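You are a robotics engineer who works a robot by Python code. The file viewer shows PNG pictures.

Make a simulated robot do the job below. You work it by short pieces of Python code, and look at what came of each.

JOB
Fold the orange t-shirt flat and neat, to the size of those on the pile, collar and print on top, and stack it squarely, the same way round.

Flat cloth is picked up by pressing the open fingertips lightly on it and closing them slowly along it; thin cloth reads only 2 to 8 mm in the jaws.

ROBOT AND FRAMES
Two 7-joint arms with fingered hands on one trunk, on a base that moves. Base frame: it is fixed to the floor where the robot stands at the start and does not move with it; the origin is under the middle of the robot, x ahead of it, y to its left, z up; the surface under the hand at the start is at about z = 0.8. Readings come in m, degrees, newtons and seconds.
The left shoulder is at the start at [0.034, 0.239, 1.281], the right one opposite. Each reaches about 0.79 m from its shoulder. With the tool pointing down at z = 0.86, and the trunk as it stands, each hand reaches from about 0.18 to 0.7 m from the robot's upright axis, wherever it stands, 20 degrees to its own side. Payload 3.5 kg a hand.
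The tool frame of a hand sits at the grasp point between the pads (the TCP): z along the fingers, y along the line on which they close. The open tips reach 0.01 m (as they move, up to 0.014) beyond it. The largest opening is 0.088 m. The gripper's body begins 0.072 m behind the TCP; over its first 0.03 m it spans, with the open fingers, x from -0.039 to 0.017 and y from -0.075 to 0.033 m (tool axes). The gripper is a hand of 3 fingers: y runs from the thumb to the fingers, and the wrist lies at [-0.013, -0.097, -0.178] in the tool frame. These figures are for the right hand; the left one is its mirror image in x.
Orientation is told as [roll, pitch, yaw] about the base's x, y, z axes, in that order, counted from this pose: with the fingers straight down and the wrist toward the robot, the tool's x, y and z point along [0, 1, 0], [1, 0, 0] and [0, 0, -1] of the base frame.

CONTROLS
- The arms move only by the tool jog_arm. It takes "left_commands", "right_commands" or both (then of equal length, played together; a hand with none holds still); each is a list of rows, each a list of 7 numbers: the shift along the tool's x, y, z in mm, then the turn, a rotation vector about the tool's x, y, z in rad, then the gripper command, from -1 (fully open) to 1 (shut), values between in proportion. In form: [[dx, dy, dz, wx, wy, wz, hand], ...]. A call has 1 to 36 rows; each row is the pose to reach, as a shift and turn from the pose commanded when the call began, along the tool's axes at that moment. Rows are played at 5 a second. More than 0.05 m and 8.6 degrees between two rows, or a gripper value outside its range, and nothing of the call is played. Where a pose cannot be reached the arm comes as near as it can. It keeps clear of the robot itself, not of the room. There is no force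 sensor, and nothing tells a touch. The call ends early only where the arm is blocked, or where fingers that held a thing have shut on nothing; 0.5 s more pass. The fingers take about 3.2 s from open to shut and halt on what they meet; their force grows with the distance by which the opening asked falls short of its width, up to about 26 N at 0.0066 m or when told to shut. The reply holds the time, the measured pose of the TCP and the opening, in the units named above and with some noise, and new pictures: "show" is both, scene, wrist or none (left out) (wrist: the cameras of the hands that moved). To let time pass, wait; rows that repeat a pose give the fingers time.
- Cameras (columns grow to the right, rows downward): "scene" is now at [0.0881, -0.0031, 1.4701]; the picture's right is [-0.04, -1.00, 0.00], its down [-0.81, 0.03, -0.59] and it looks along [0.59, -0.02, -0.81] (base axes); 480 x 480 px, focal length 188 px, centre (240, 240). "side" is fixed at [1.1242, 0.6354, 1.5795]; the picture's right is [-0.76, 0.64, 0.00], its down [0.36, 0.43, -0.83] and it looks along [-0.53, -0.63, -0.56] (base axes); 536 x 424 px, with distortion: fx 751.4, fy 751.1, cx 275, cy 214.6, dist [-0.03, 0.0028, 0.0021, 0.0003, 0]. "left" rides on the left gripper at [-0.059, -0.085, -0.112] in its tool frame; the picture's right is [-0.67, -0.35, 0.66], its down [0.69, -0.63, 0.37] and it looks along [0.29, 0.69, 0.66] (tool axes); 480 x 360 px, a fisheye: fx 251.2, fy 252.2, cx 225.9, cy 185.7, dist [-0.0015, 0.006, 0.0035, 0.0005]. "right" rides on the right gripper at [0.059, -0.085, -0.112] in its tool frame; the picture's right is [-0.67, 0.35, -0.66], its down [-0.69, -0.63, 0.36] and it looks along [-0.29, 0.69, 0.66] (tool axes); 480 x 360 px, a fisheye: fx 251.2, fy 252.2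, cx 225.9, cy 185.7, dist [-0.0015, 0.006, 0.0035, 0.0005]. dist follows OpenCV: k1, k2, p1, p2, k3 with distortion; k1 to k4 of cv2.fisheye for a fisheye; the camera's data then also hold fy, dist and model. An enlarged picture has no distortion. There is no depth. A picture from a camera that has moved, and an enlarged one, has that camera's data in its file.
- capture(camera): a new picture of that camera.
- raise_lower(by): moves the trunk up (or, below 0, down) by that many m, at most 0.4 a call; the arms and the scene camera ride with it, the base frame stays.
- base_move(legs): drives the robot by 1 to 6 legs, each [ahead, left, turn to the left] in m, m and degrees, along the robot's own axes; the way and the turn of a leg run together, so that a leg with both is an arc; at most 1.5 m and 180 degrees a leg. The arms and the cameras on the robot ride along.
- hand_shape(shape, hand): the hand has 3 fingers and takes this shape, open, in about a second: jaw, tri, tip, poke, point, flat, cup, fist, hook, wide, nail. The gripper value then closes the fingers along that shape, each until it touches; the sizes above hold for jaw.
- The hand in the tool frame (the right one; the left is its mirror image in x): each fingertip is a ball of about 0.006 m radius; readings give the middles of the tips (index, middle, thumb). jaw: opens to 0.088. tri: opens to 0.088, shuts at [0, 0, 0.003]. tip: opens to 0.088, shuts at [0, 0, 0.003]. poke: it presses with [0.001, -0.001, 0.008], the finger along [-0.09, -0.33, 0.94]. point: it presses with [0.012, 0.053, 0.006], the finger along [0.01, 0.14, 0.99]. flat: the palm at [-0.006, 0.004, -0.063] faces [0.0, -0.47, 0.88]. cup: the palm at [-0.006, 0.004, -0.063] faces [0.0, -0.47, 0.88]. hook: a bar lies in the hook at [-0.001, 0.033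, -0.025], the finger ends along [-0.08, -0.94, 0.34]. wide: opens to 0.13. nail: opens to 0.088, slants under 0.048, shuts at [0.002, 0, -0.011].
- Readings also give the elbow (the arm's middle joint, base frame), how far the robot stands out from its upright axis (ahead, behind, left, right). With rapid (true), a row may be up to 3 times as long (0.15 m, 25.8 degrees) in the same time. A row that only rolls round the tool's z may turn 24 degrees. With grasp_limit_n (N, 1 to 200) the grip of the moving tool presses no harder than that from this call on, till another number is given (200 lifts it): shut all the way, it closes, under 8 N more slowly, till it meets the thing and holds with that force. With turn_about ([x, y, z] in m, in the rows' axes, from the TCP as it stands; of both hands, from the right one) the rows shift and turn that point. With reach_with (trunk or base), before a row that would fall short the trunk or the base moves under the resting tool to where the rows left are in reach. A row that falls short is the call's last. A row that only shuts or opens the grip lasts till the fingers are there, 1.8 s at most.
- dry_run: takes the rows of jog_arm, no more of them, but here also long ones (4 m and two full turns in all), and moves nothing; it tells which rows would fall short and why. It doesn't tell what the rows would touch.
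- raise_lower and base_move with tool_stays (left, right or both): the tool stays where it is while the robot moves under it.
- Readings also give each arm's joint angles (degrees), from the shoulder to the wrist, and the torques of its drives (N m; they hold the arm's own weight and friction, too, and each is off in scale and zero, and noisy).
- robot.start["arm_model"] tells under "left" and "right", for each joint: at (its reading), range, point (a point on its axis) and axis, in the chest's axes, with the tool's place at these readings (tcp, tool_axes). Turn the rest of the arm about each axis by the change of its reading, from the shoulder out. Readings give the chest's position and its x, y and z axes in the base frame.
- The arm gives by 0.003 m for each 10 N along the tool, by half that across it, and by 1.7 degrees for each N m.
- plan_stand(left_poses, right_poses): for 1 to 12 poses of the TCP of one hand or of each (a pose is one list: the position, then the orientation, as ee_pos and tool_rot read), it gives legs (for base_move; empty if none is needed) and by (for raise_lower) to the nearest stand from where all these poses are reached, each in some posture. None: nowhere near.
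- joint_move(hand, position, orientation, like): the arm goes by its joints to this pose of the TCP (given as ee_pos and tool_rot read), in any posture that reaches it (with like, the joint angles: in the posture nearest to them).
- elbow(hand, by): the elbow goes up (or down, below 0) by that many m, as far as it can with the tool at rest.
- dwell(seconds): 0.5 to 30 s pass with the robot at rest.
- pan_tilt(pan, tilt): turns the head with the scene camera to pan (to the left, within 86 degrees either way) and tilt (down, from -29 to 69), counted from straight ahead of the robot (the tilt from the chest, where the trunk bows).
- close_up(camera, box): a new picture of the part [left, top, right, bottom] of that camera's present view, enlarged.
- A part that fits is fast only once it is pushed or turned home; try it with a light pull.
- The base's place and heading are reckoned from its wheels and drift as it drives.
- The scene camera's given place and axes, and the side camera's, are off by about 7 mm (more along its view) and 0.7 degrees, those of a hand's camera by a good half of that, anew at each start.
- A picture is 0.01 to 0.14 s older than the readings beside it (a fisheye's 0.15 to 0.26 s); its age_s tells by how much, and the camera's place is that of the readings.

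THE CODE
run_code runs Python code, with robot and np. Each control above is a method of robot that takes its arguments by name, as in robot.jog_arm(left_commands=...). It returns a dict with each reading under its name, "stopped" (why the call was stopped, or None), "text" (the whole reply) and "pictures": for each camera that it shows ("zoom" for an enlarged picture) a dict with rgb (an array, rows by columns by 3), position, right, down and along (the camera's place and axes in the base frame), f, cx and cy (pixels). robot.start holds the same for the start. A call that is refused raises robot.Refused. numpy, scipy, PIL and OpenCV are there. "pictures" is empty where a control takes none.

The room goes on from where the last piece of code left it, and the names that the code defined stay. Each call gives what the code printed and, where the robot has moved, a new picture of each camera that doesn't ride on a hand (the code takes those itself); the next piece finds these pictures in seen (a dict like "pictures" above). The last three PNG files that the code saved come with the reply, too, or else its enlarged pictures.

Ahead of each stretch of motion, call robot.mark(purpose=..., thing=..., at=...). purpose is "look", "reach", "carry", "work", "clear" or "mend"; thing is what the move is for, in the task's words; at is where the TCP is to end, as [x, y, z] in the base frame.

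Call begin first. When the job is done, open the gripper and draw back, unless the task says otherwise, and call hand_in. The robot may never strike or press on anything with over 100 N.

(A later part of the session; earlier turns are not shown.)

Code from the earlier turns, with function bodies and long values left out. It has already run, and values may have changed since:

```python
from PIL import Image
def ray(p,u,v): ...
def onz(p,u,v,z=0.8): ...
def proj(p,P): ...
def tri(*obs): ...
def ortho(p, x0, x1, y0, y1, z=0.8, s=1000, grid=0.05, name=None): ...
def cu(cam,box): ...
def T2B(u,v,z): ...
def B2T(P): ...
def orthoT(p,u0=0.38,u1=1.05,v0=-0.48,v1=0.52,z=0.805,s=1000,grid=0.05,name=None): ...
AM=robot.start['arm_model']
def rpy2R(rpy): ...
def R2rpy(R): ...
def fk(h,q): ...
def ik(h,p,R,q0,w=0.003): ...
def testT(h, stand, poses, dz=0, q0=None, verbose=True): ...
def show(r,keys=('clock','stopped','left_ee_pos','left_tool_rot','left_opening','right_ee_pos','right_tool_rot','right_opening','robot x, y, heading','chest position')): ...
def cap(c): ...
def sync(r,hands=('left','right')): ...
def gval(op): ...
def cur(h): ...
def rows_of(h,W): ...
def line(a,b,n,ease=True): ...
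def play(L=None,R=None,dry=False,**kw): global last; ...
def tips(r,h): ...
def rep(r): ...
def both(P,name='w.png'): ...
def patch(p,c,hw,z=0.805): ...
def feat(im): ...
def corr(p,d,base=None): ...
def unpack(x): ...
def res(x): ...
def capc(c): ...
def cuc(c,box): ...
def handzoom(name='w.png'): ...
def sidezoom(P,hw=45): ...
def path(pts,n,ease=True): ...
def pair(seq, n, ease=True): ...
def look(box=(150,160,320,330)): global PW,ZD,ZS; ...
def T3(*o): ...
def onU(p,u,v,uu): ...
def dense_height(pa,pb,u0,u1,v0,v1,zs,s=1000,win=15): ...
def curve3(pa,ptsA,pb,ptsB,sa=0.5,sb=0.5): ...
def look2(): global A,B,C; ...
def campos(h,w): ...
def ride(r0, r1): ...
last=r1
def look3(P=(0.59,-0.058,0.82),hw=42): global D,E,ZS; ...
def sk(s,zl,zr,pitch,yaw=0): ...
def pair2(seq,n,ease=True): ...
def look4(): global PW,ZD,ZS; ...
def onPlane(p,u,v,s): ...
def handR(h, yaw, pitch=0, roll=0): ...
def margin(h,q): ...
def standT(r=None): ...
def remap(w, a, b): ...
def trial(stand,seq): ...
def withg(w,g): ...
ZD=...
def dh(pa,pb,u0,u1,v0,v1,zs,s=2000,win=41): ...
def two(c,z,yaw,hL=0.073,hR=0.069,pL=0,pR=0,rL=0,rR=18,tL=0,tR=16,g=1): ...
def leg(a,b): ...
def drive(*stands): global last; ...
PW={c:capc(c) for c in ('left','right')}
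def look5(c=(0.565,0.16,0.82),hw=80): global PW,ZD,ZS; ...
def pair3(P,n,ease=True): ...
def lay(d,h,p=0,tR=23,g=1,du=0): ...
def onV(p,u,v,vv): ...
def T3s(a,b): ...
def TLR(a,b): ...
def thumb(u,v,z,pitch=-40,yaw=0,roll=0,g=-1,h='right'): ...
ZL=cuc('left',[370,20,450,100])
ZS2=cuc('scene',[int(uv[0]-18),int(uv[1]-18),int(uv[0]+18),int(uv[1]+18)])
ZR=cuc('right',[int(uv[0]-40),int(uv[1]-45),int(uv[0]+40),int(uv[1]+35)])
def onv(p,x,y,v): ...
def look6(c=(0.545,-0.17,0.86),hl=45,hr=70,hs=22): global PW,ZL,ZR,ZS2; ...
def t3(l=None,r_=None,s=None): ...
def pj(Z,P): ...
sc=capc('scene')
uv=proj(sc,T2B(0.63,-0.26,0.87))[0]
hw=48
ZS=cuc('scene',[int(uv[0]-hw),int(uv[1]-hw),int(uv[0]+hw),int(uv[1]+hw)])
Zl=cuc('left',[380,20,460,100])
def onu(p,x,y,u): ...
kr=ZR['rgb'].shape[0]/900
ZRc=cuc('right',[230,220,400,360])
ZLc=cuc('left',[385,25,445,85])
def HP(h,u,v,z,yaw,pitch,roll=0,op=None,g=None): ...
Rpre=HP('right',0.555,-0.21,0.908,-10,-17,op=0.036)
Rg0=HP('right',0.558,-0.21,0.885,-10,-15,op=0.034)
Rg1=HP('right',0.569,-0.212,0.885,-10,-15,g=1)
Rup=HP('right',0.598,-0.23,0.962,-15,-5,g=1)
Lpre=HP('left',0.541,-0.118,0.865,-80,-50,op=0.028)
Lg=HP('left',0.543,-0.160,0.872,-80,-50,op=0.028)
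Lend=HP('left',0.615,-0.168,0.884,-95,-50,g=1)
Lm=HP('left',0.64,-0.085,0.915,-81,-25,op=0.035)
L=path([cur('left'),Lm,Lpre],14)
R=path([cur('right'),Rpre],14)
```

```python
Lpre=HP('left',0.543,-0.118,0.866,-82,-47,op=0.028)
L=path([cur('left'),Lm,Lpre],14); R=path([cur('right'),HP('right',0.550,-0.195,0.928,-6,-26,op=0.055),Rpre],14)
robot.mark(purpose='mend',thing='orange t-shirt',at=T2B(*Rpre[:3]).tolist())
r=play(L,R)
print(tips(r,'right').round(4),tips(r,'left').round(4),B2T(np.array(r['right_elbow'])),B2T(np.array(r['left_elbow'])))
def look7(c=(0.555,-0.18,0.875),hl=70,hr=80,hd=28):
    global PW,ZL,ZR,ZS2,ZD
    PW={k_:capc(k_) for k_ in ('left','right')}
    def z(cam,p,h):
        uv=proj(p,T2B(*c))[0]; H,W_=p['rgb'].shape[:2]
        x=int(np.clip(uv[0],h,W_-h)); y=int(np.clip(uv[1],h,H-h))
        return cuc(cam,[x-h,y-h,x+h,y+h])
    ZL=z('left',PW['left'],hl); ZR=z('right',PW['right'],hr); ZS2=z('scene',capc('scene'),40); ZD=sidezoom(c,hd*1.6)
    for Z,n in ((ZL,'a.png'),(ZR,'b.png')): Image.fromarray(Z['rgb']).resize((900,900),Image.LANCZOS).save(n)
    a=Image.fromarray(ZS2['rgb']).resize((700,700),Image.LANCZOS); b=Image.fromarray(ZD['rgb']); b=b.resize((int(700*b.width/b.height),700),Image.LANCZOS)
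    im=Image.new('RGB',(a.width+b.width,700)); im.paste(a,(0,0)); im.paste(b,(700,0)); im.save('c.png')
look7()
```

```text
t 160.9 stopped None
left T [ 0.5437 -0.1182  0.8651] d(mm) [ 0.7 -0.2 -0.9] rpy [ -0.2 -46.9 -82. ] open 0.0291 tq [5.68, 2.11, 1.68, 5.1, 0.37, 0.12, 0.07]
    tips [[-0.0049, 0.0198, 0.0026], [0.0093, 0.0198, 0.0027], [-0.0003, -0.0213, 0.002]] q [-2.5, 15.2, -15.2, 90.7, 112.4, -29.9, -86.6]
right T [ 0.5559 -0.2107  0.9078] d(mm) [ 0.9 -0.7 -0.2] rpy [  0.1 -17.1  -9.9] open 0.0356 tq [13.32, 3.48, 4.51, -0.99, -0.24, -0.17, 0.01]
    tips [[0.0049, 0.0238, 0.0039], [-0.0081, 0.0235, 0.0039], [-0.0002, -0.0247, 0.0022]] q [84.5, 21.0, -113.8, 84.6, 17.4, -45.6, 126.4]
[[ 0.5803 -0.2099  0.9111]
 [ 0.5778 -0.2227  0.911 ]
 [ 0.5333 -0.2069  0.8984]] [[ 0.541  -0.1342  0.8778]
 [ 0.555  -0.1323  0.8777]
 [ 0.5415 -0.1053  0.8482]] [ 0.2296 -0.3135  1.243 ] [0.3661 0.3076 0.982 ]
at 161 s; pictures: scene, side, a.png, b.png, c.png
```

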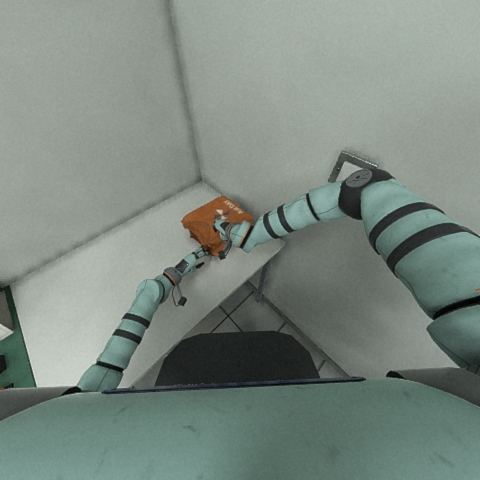

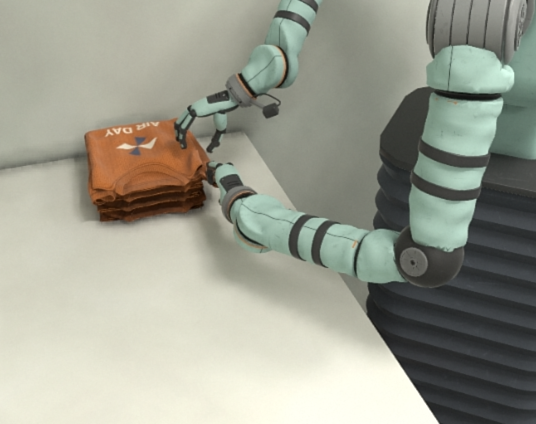

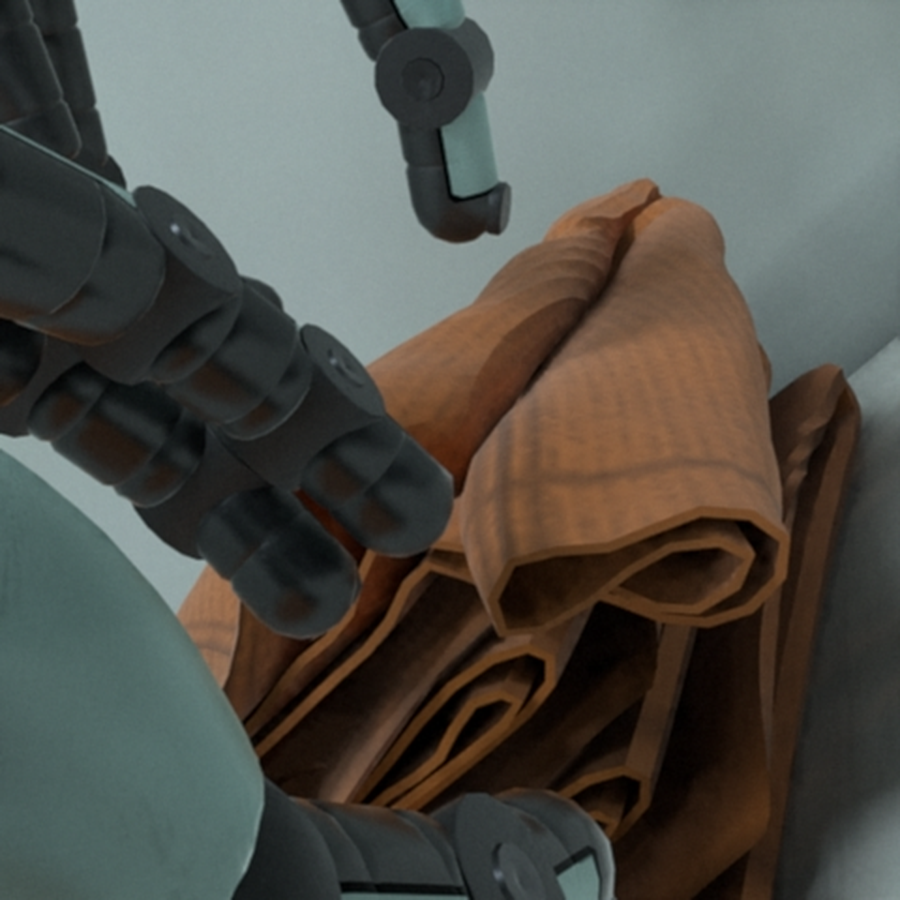

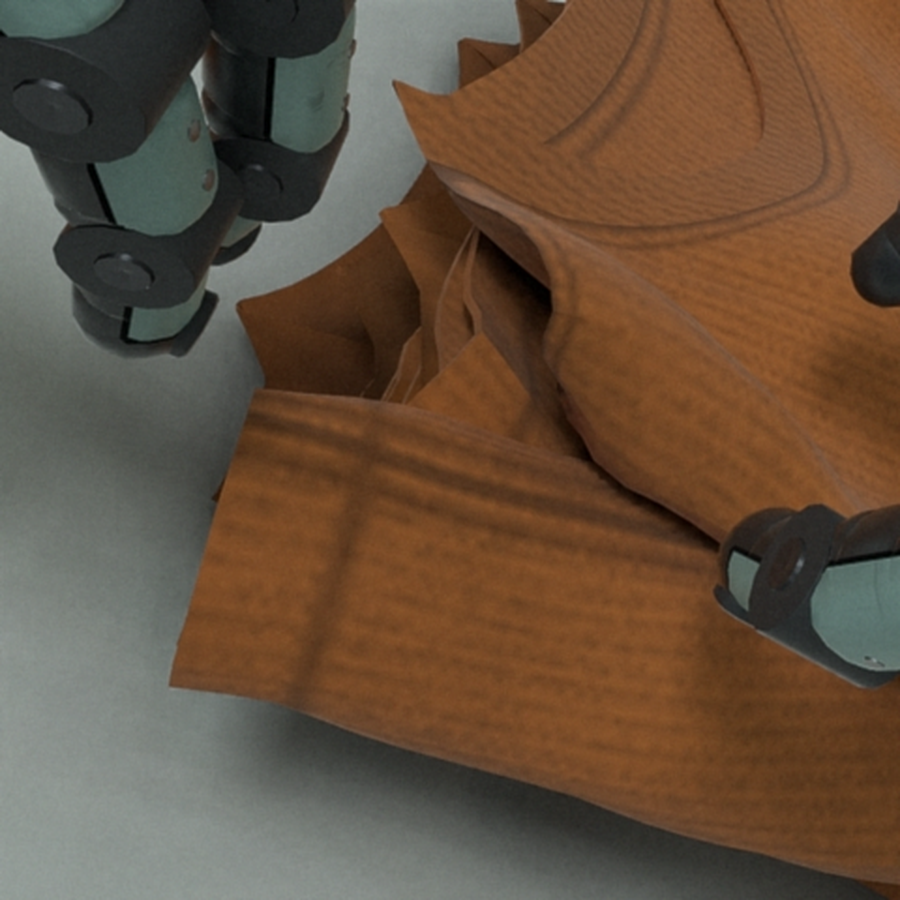

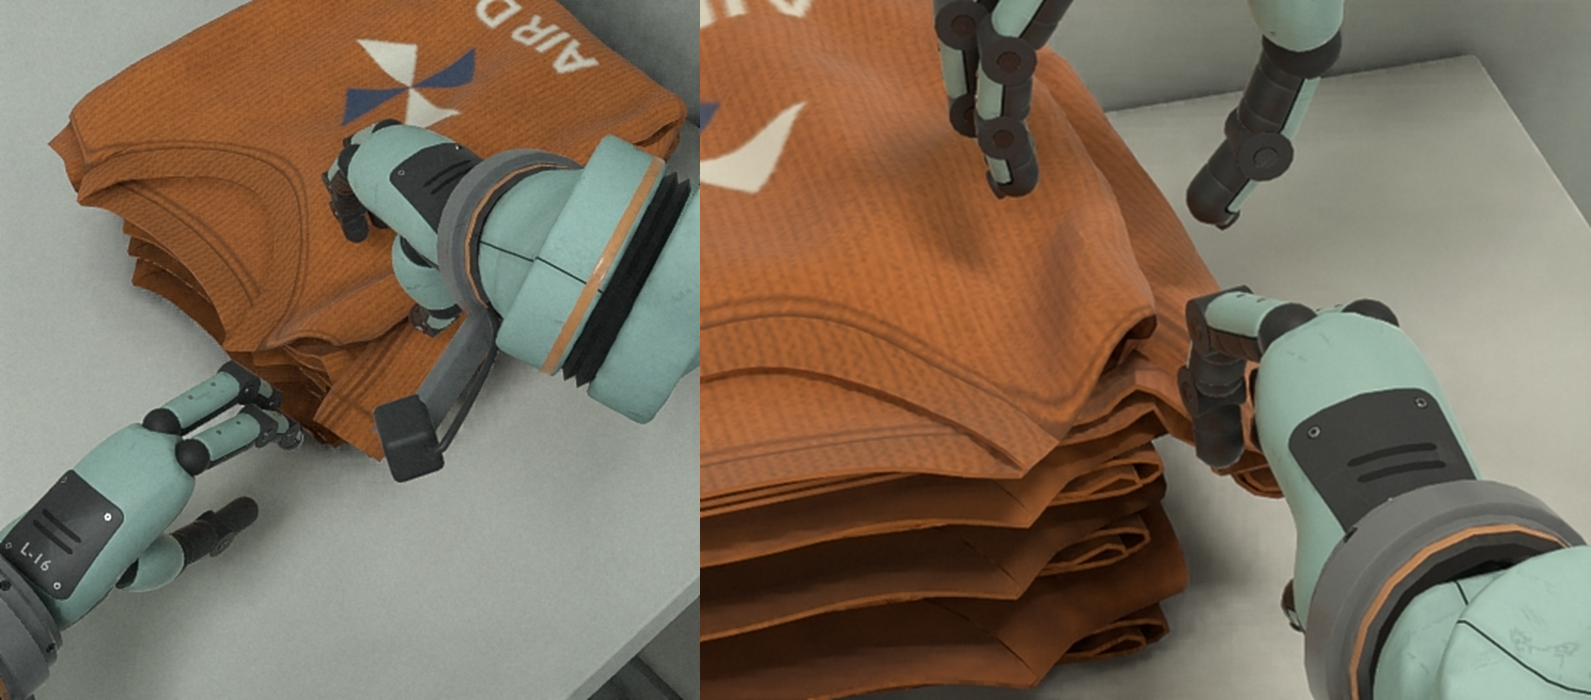

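```python
Rg0=HP('right',0.559,-0.21,0.8855,-10,-15,op=0.034)
Rg1=HP('right',0.569,-0.212,0.8855,-10,-15,g=1)
R=line(cur('right'),Rg0,4)+line(Rg0,Rg1,7,ease=False)+[Rg1]
robot.mark(purpose='mend',thing='orange t-shirt',at=T2B(*Rg1[:3]).tolist())
r=play(None,R)
print(tips(r,'right').round(4),B2T(np.array(r['right_elbow'])))
look7()
```

```text
t 163.8 stopped None
left T [ 0.5435 -0.1183  0.8655] d(mm) [ 0.5 -0.3 -0.5] rpy [ -0.2 -46.8 -82. ] open 0.0291 tq [6.1, 1.96, 1.51, 5.12, 0.3, 0.13, -0.03]
    tips [[-0.0049, 0.0198, 0.0026], [0.0093, 0.0198, 0.0027], [-0.0003, -0.0213, 0.002]] q [-2.5, 15.2, -15.3, 90.8, 112.2, -29.8, -86.4]
right T [ 0.5693 -0.2122  0.885 ] d(mm) [ 0.3 -0.2 -0.5] rpy [ -0.1 -15.3  -9.8] open 0.007 tq [13.66, 3.29, 4.27, -1.24, -0.17, -0.12, -0.01]
    tips [[0.0048, 0.0075, 0.003], [-0.0092, 0.008, 0.0018], [0.0009, -0.0048, 0.0001]] q [82.7, 16.8, -114.6, 76.1, 18.3, -40.2, 123.2]
[[ 0.5781 -0.2088  0.8841]
 [ 0.5758 -0.2226  0.8854]
 [ 0.565  -0.2105  0.8836]] [ 0.2387 -0.2983  1.227 ]
at 164 s; pictures: scene, side, a.png, b.png, c.png
```

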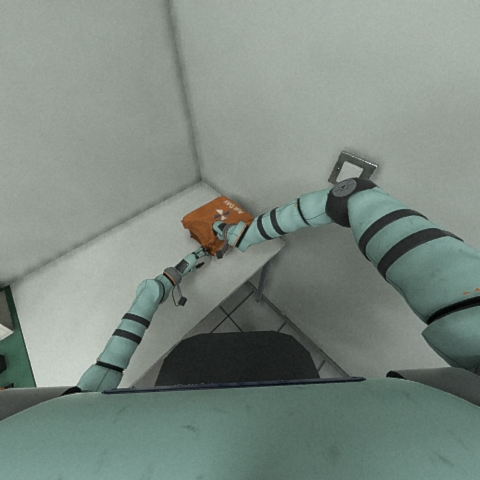

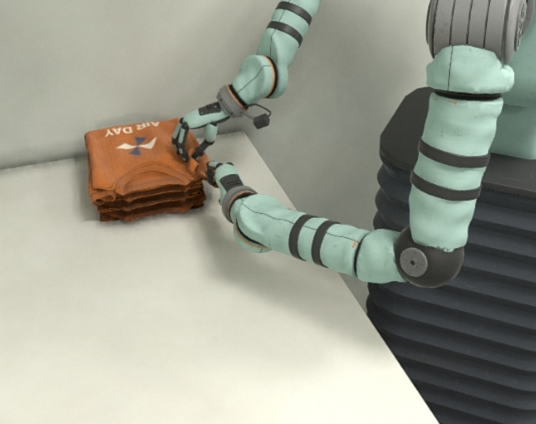

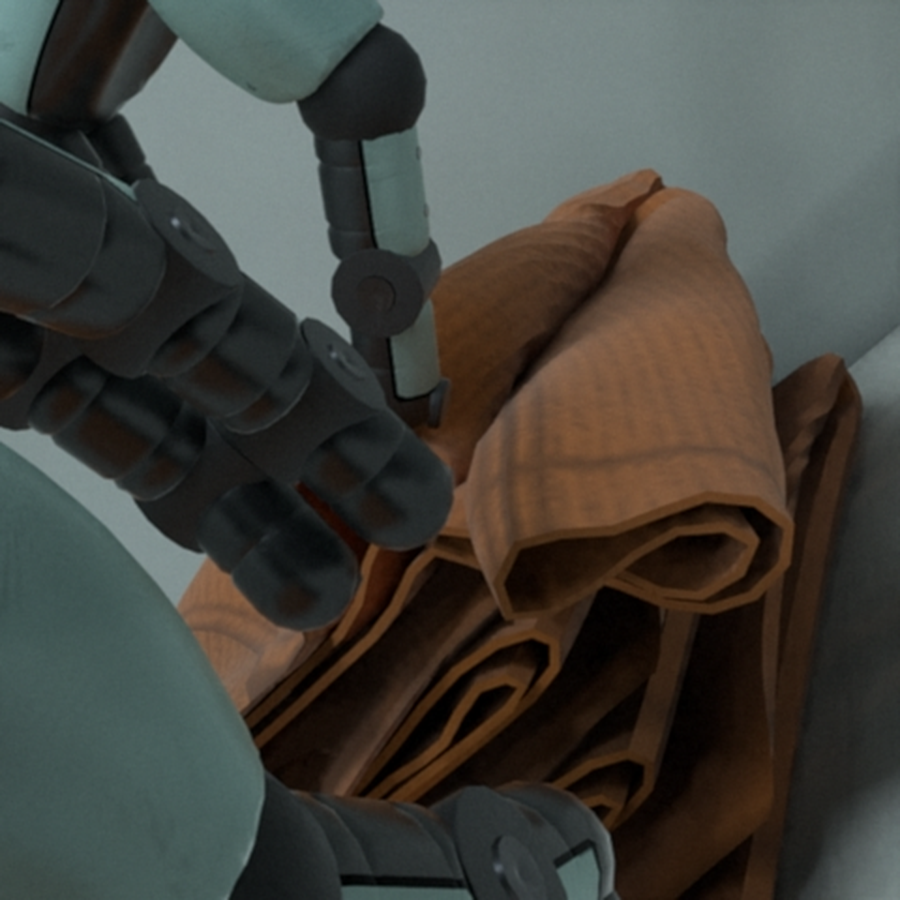

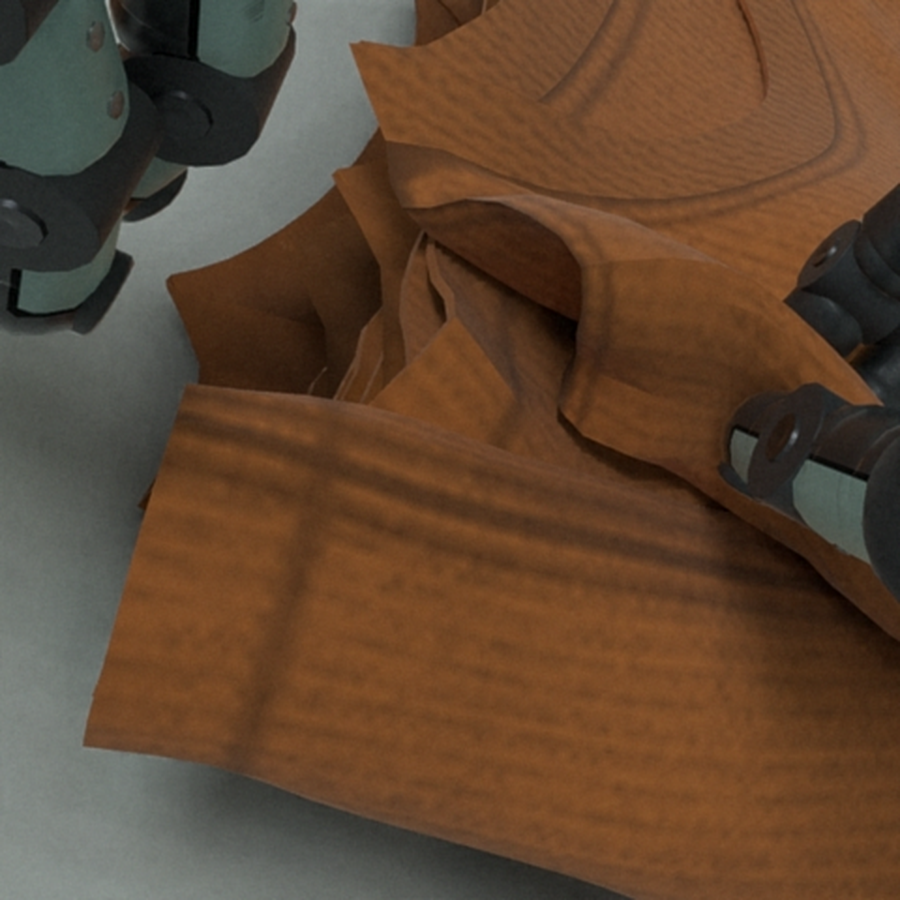

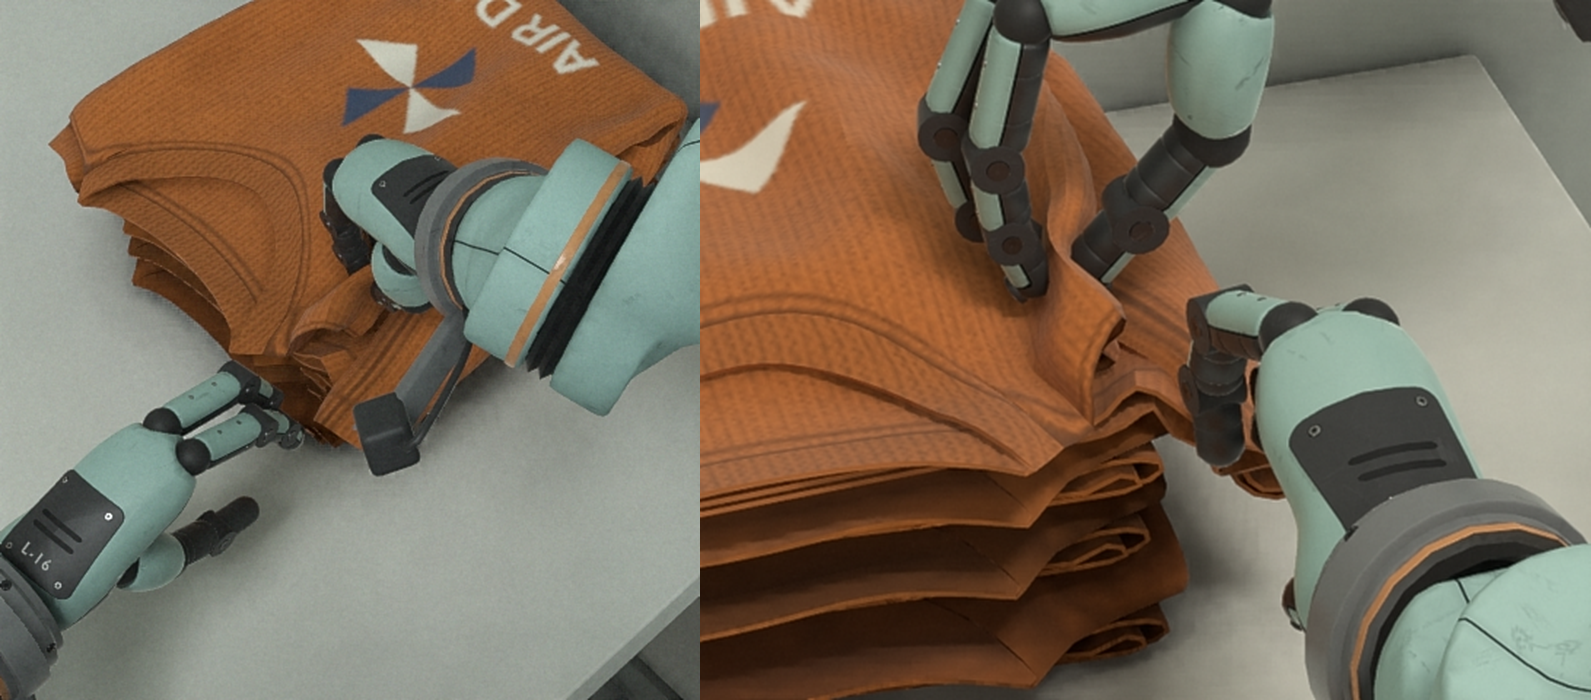

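```python
Rm=HP('right',0.573,-0.216,0.92,-10,-15,g=1)
Rup=HP('right',0.590,-0.227,0.950,-12,-13,g=1)
R=path([cur('right'),Rm,Rup],7)
robot.mark(purpose='mend',thing='orange t-shirt',at=T2B(*Rup[:3]).tolist())
r=play(None,R)
print(tips(r,'right').round(4),B2T(np.array(r['right_elbow'])))
look7(c=(0.565,-0.18,0.885),hl=85,hr=85,hd=36)
```

```text
t 166.2 stopped None
left T [ 0.5435 -0.1183  0.8655] d(mm) [ 0.5 -0.3 -0.5] rpy [ -0.2 -46.8 -82. ] open 0.0291 tq [5.49, 1.29, 1.84, 5.43, 0.35, 0.14, 0.01]
    tips [[-0.0049, 0.0198, 0.0026], [0.0093, 0.0198, 0.0027], [-0.0003, -0.0213, 0.002]] q [-2.6, 15.3, -15.3, 90.9, 112.1, -29.7, -86.3]
right T [ 0.5904 -0.2266  0.9489] d(mm) [ 0.4  0.4 -1.1] rpy [  0.2 -12.9 -11.9] open 0.0036 tq [14.35, 3.72, 3.8, -2.59, -0.17, -0.11, -0.02]
    tips [[0.0048, 0.0075, 0.003], [-0.0095, 0.0083, 0.0027], [0.0007, -0.0043, 0.0014]] q [95.7, 17.3, -119.2, 77.9, 33.3, -35.0, 120.0]
[[ 0.5992 -0.2235  0.9477]
 [ 0.597  -0.2376  0.9481]
 [ 0.5868 -0.2251  0.9466]] [ 0.2558 -0.2896  1.295 ]
at 166 s; pictures: scene, side, a.png, b.png, c.png
```

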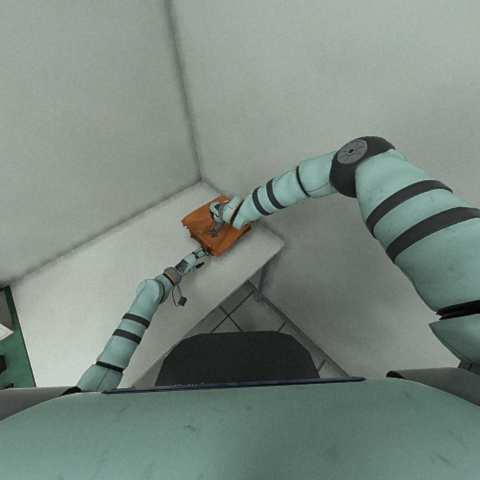

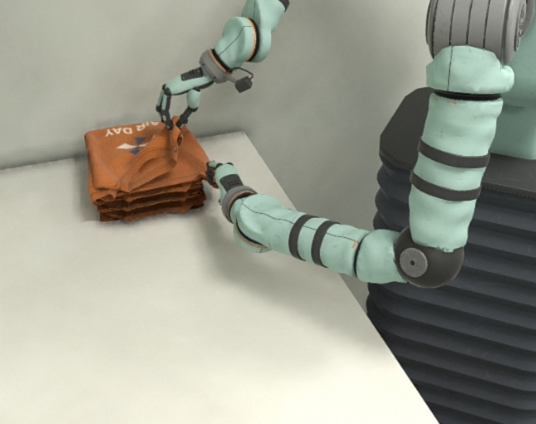

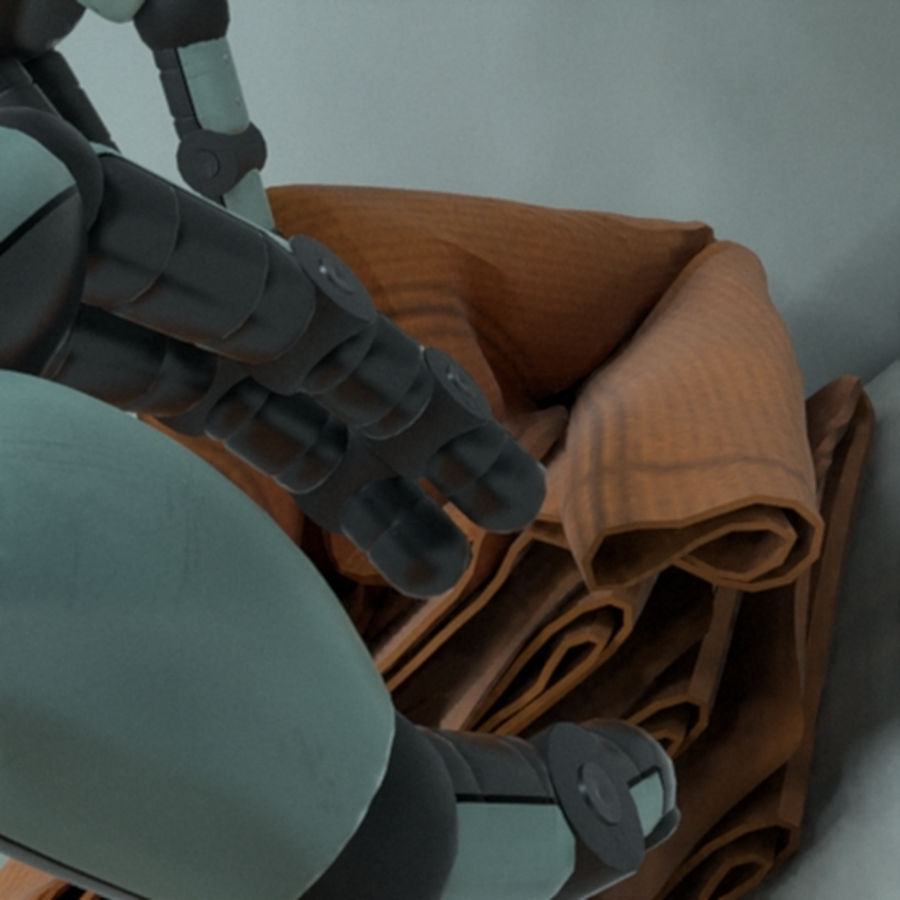

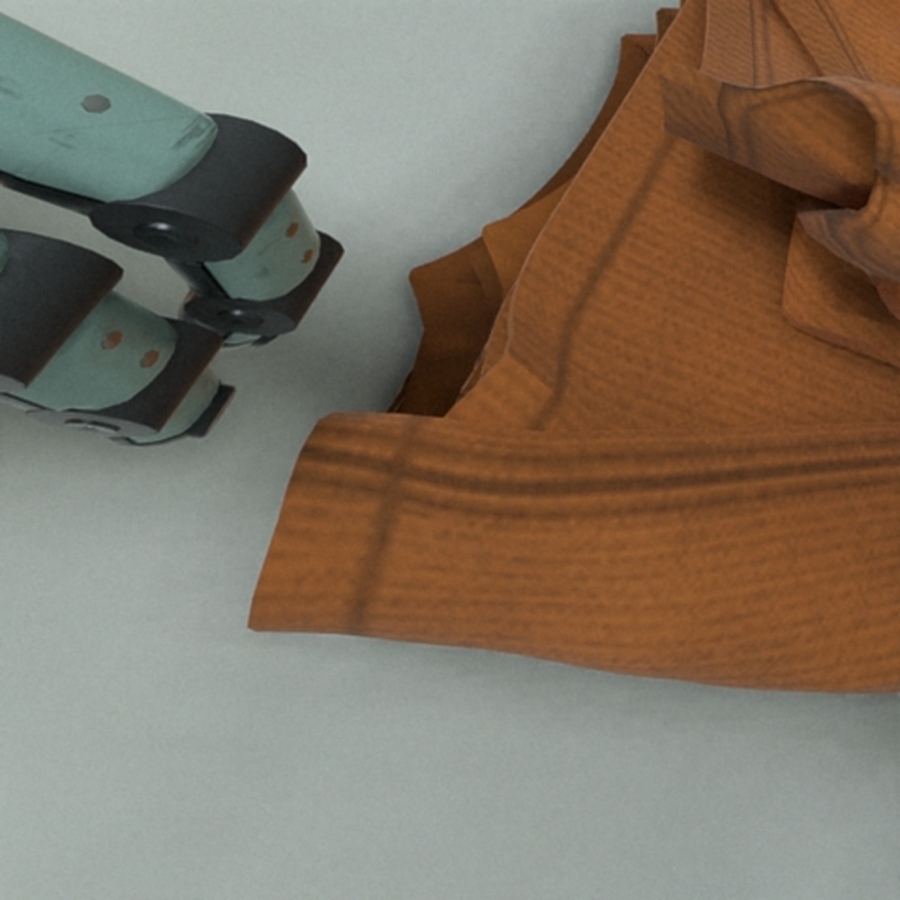

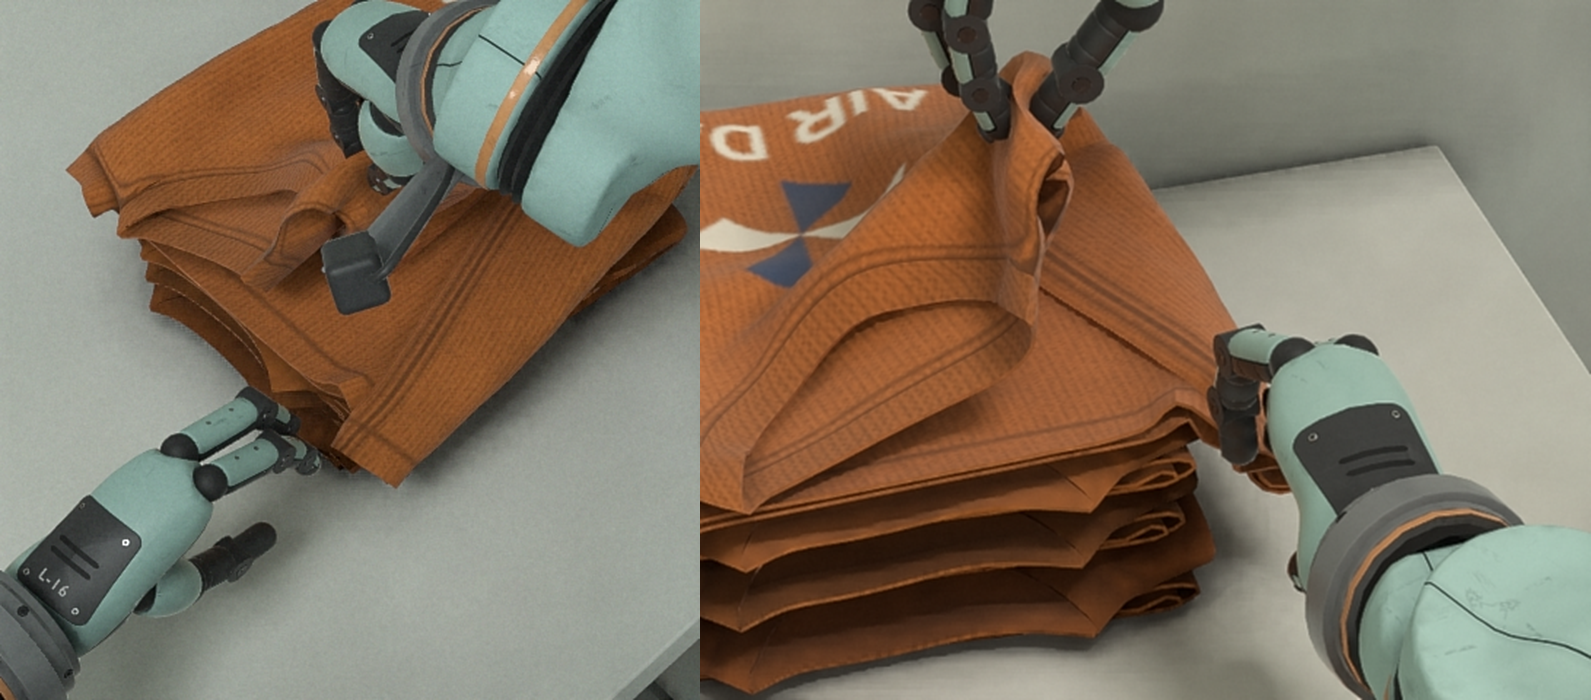

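```python
q=900/700
print('S low',t3((592,590),(322,415),(333*q,447*q)),t3((592,590),(322,415)))
print('S up',t3((595,542),(303,450)))
print('apex',t3((822,525),(250,628),(398*q,486*q)))
print('body bend',t3((532,525),(508,357),(338*q,388*q)))
print('collar tip',t3(None,(662,78),(268*q,285*q)))
print('shoulder low/sleeve',t3(None,(785,320),(355*q,312*q)))
tp=tips(last,'left')
for p in tp: print(p.round(4),pj(ZL,p),pj(ZR,p),(pj(ZS2,p)/q).round())
kl=ZL['rgb'].shape[0]/900
for n,a in [('inner ply mid',(680,555)),('outer mid',(690,520)),('outer top',(755,497)),('loop low',(745,590)),('body at loop',(675,568))]:
    print(n,[onv(ZL,a[0]*kl,a[1]*kl,v).round(4) for v in (-0.156,-0.162,-0.168)])
orthoT(ZS2,0.48,0.80,-0.40,-0.10,z=0.868,s=2600,grid=0.02,name='o1.png');
```

```text
S low (array([ 0.5488, -0.1508,  0.8561]), array([0.0025, 0.0034, 0.0029])) (array([ 0.5478, -0.1485,  0.8555]), array([0.0023, 0.0023]))
S up (array([ 0.5417, -0.1492,  0.8601]), array([0.0031, 0.0031]))
apex (array([ 0.5215, -0.1629,  0.8404]), array([0.0026, 0.004 , 0.0035]))
body bend (array([ 0.5626, -0.1702,  0.8676]), array([0.0016, 0.0018, 0.0031]))
collar tip (array([ 0.5797, -0.1572,  0.9414]), array([0.0003, 0.0003]))
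shoulder low/sleeve (array([ 0.5198, -0.1626,  0.9885]), array([0.0075, 0.0075]))
[ 0.5408 -0.1343  0.8782] [493. 469.] [216. 371.] [305. 460.]
[ 0.5549 -0.1324  0.8781] [421. 541.] [280. 284.] [281. 443.]
[ 0.5414 -0.1053  0.8486] [601. 761.] [-37. 353.] [261. 537.]
inner ply mid [array([ 0.5401, -0.156 ,  0.8502]), array([ 0.5427, -0.162 ,  0.849 ]), array([ 0.5453, -0.168 ,  0.8479])]
outer mid [array([ 0.5352, -0.156 ,  0.853 ]), array([ 0.5376, -0.162 ,  0.852 ]), array([ 0.54 , -0.168,  0.851])]
outer top [array([ 0.5258, -0.156 ,  0.8496]), array([ 0.5279, -0.162 ,  0.8485]), array([ 0.53  , -0.168 ,  0.8473])]
loop low [array([ 0.5368, -0.156 ,  0.8404]), array([ 0.5393, -0.162 ,  0.8389]), array([ 0.5418, -0.168 ,  0.8374])]
body at loop [array([ 0.5421, -0.156 ,  0.8492]), array([ 0.5448, -0.162 ,  0.848 ]), array([ 0.5475, -0.168 ,  0.8468])]
at 166 s; pictures: o1.png
```

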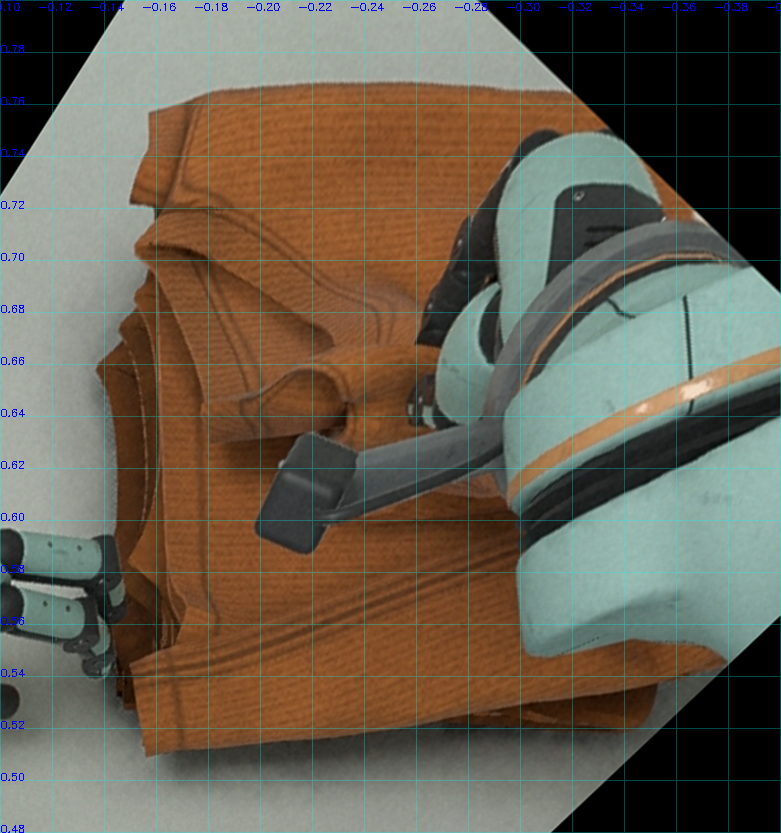

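```python
def LT(u,v,z,op,yaw=-84,pitch=-54,g=None):
    o=handR('left',yaw,pitch,0); p=np.array([u,v,z])-rpy2R(o)@np.array([0,-(op/2+0.0068),0.002])
    return [*p,*o,gval(op) if g is None else g]
A=[LT(0.544,-0.135,0.841,0.036,pitch=-52),LT(0.545,-0.156,0.841,0.036),LT(0.546,-0.159,0.860,0.036)]
L=path([cur('left')]+A[:2],6)+line(A[1],A[2],3)
print(np.round(L[-4],3),campos('left',A[1]))
play(L,None,dry=True)
robot.mark(purpose='mend',thing='orange t-shirt',at=T2B(*L[-1][:3]).tolist())
r=play(L,None)
print(tips(r,'left').round(4),B2T(np.array(r['left_elbow'])))
look7(c=(0.55,-0.165,0.868),hl=75,hr=65,hd=30)
```

```text
[  0.546  -0.169   0.862   0.    -54.    -84.      0.182] [ 0.473  -0.0353  0.8593]
every row is in reach
left fingertips at the last pose, as now bent (base frame): [[0.441, -0.37, 0.895], [0.455, -0.373, 0.895], [0.453, -0.347, 0.862]]
t 168.3 stopped None
left T [ 0.5477 -0.1723  0.8803] d(mm) [ 0.4 -0.4 -0.9] rpy [  0.3 -53.6 -84.2] open 0.0353 tq [7.73, 0.35, 0.57, 4.72, 0.27, 0.03, 0.11]
    tips [[-0.0055, 0.0238, 0.0031], [0.009, 0.0239, 0.0021], [-0.0002, -0.0242, 0.0021]] q [4.7, 8.9, -13.4, 81.1, 124.2, -34.8, -99.2]
right T [ 0.5904 -0.2266  0.9489] d(mm) [ 0.4  0.4 -1.1] rpy [  0.2 -12.8 -11.9] open 0.0036 tq [13.85, 4.05, 4.02, -2.55, -0.2, -0.15, 0.0]
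    tips [[0.0048, 0.0075, 0.003], [-0.0095, 0.0083, 0.0027], [0.0007, -0.0043, 0.0014]] q [95.7, 17.3, -119.2, 78.0, 33.3, -34.9, 120.0]
[[ 0.5439 -0.1894  0.8976]
 [ 0.5583 -0.1871  0.8983]
 [ 0.5462 -0.1597  0.8596]] [0.3741 0.256  0.979 ]
at 168 s; pictures: scene, side, a.png, b.png, c.png
```

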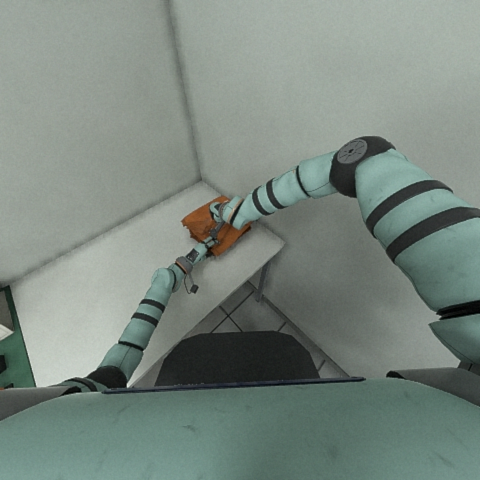

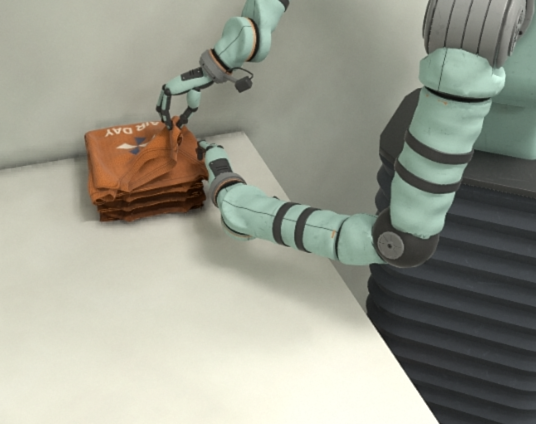

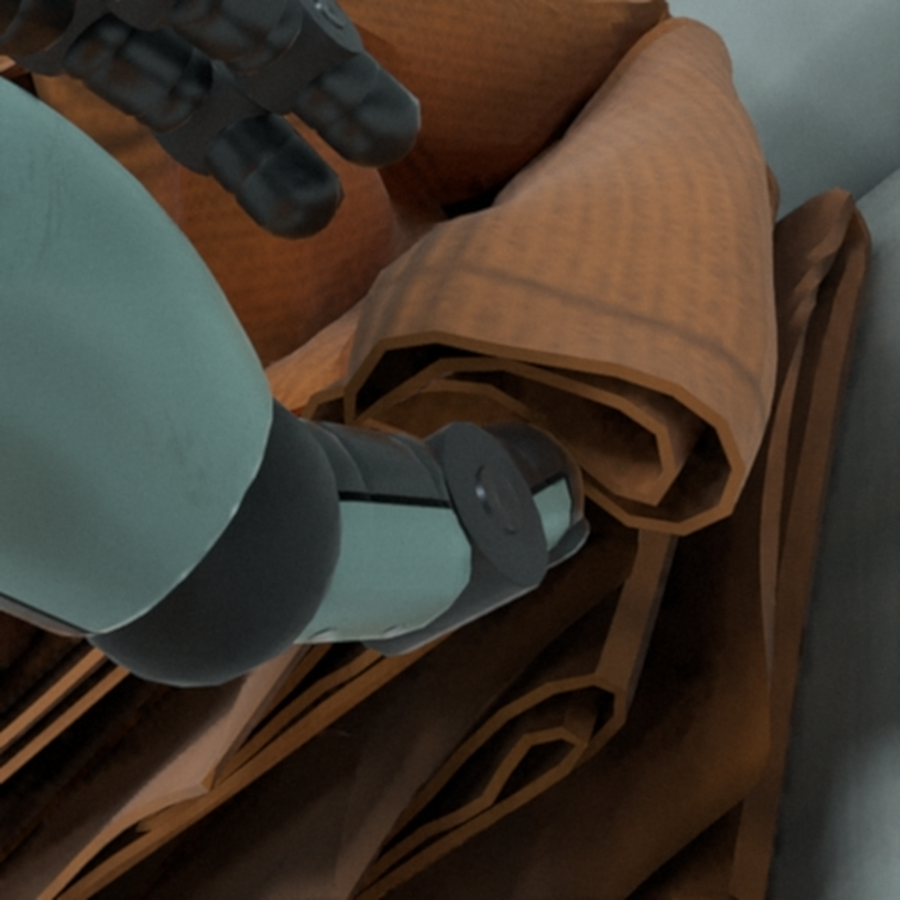

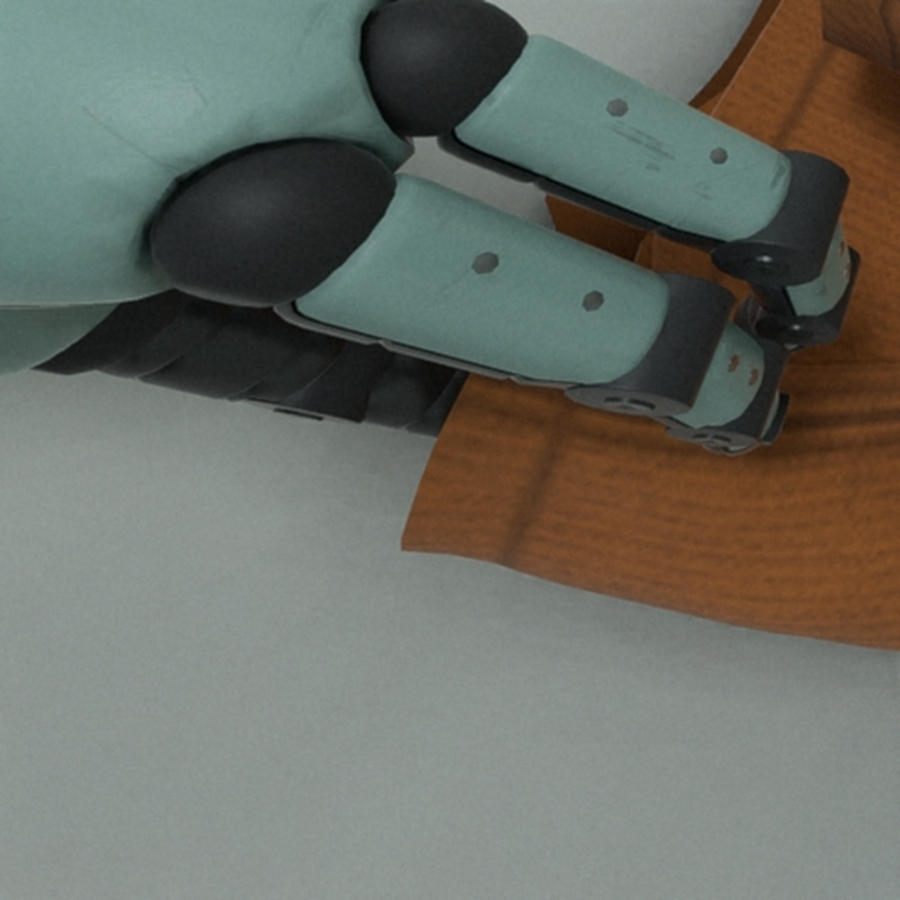

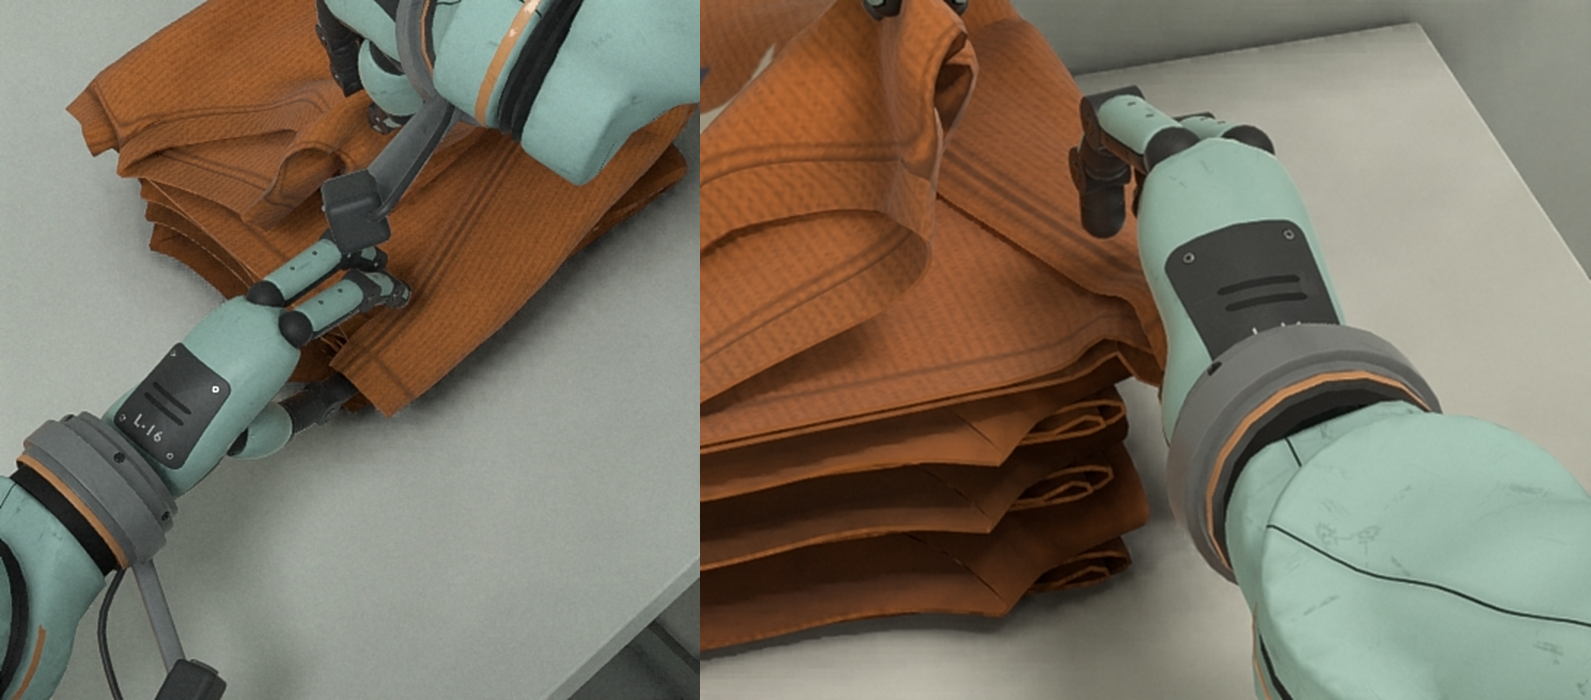

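```python
A3=LT(0.547,-0.1555,0.873,0.028)
L=line(cur('left'),A3,3)
robot.mark(purpose='mend',thing='orange t-shirt',at=T2B(*L[-1][:3]).tolist())
r=play(L,None)
print(tips(r,'left').round(4),B2T(np.array(r['left_elbow'])))
look7(c=(0.55,-0.162,0.877),hl=65,hr=65,hd=30)
```

```text
t 169.4 stopped None
left T [ 0.5485 -0.1665  0.8902] d(mm) [ 0.4 -0.4 -0.8] rpy [  0.3 -53.7 -84.2] open 0.0277 tq [7.9, 0.7, 1.08, 5.82, 0.33, 0.07, 0.05]
    tips [[-0.0044, 0.0198, 0.0032], [0.0092, 0.0204, 0.0033], [-0.0007, -0.0191, 0.0018]] q [3.9, 10.7, -14.4, 84.1, 123.0, -33.2, -96.8]
right T [ 0.5903 -0.2265  0.9489] d(mm) [ 0.3  0.5 -1.1] rpy [  0.2 -12.8 -11.9] open 0.0036 tq [14.1, 4.01, 4.03, -2.59, -0.18, -0.12, -0.02]
    tips [[0.0048, 0.0075, 0.003], [-0.0095, 0.0083, 0.0027], [0.0007, -0.0043, 0.0014]] q [95.7, 17.3, -119.2, 77.9, 33.3, -34.9, 120.0]
[[ 0.5456 -0.1812  0.9042]
 [ 0.5592 -0.1802  0.9047]
 [ 0.5468 -0.1568  0.8737]] [0.3768 0.2657 0.98  ]
at 169 s; pictures: scene, side, a.png, b.png, c.png
```

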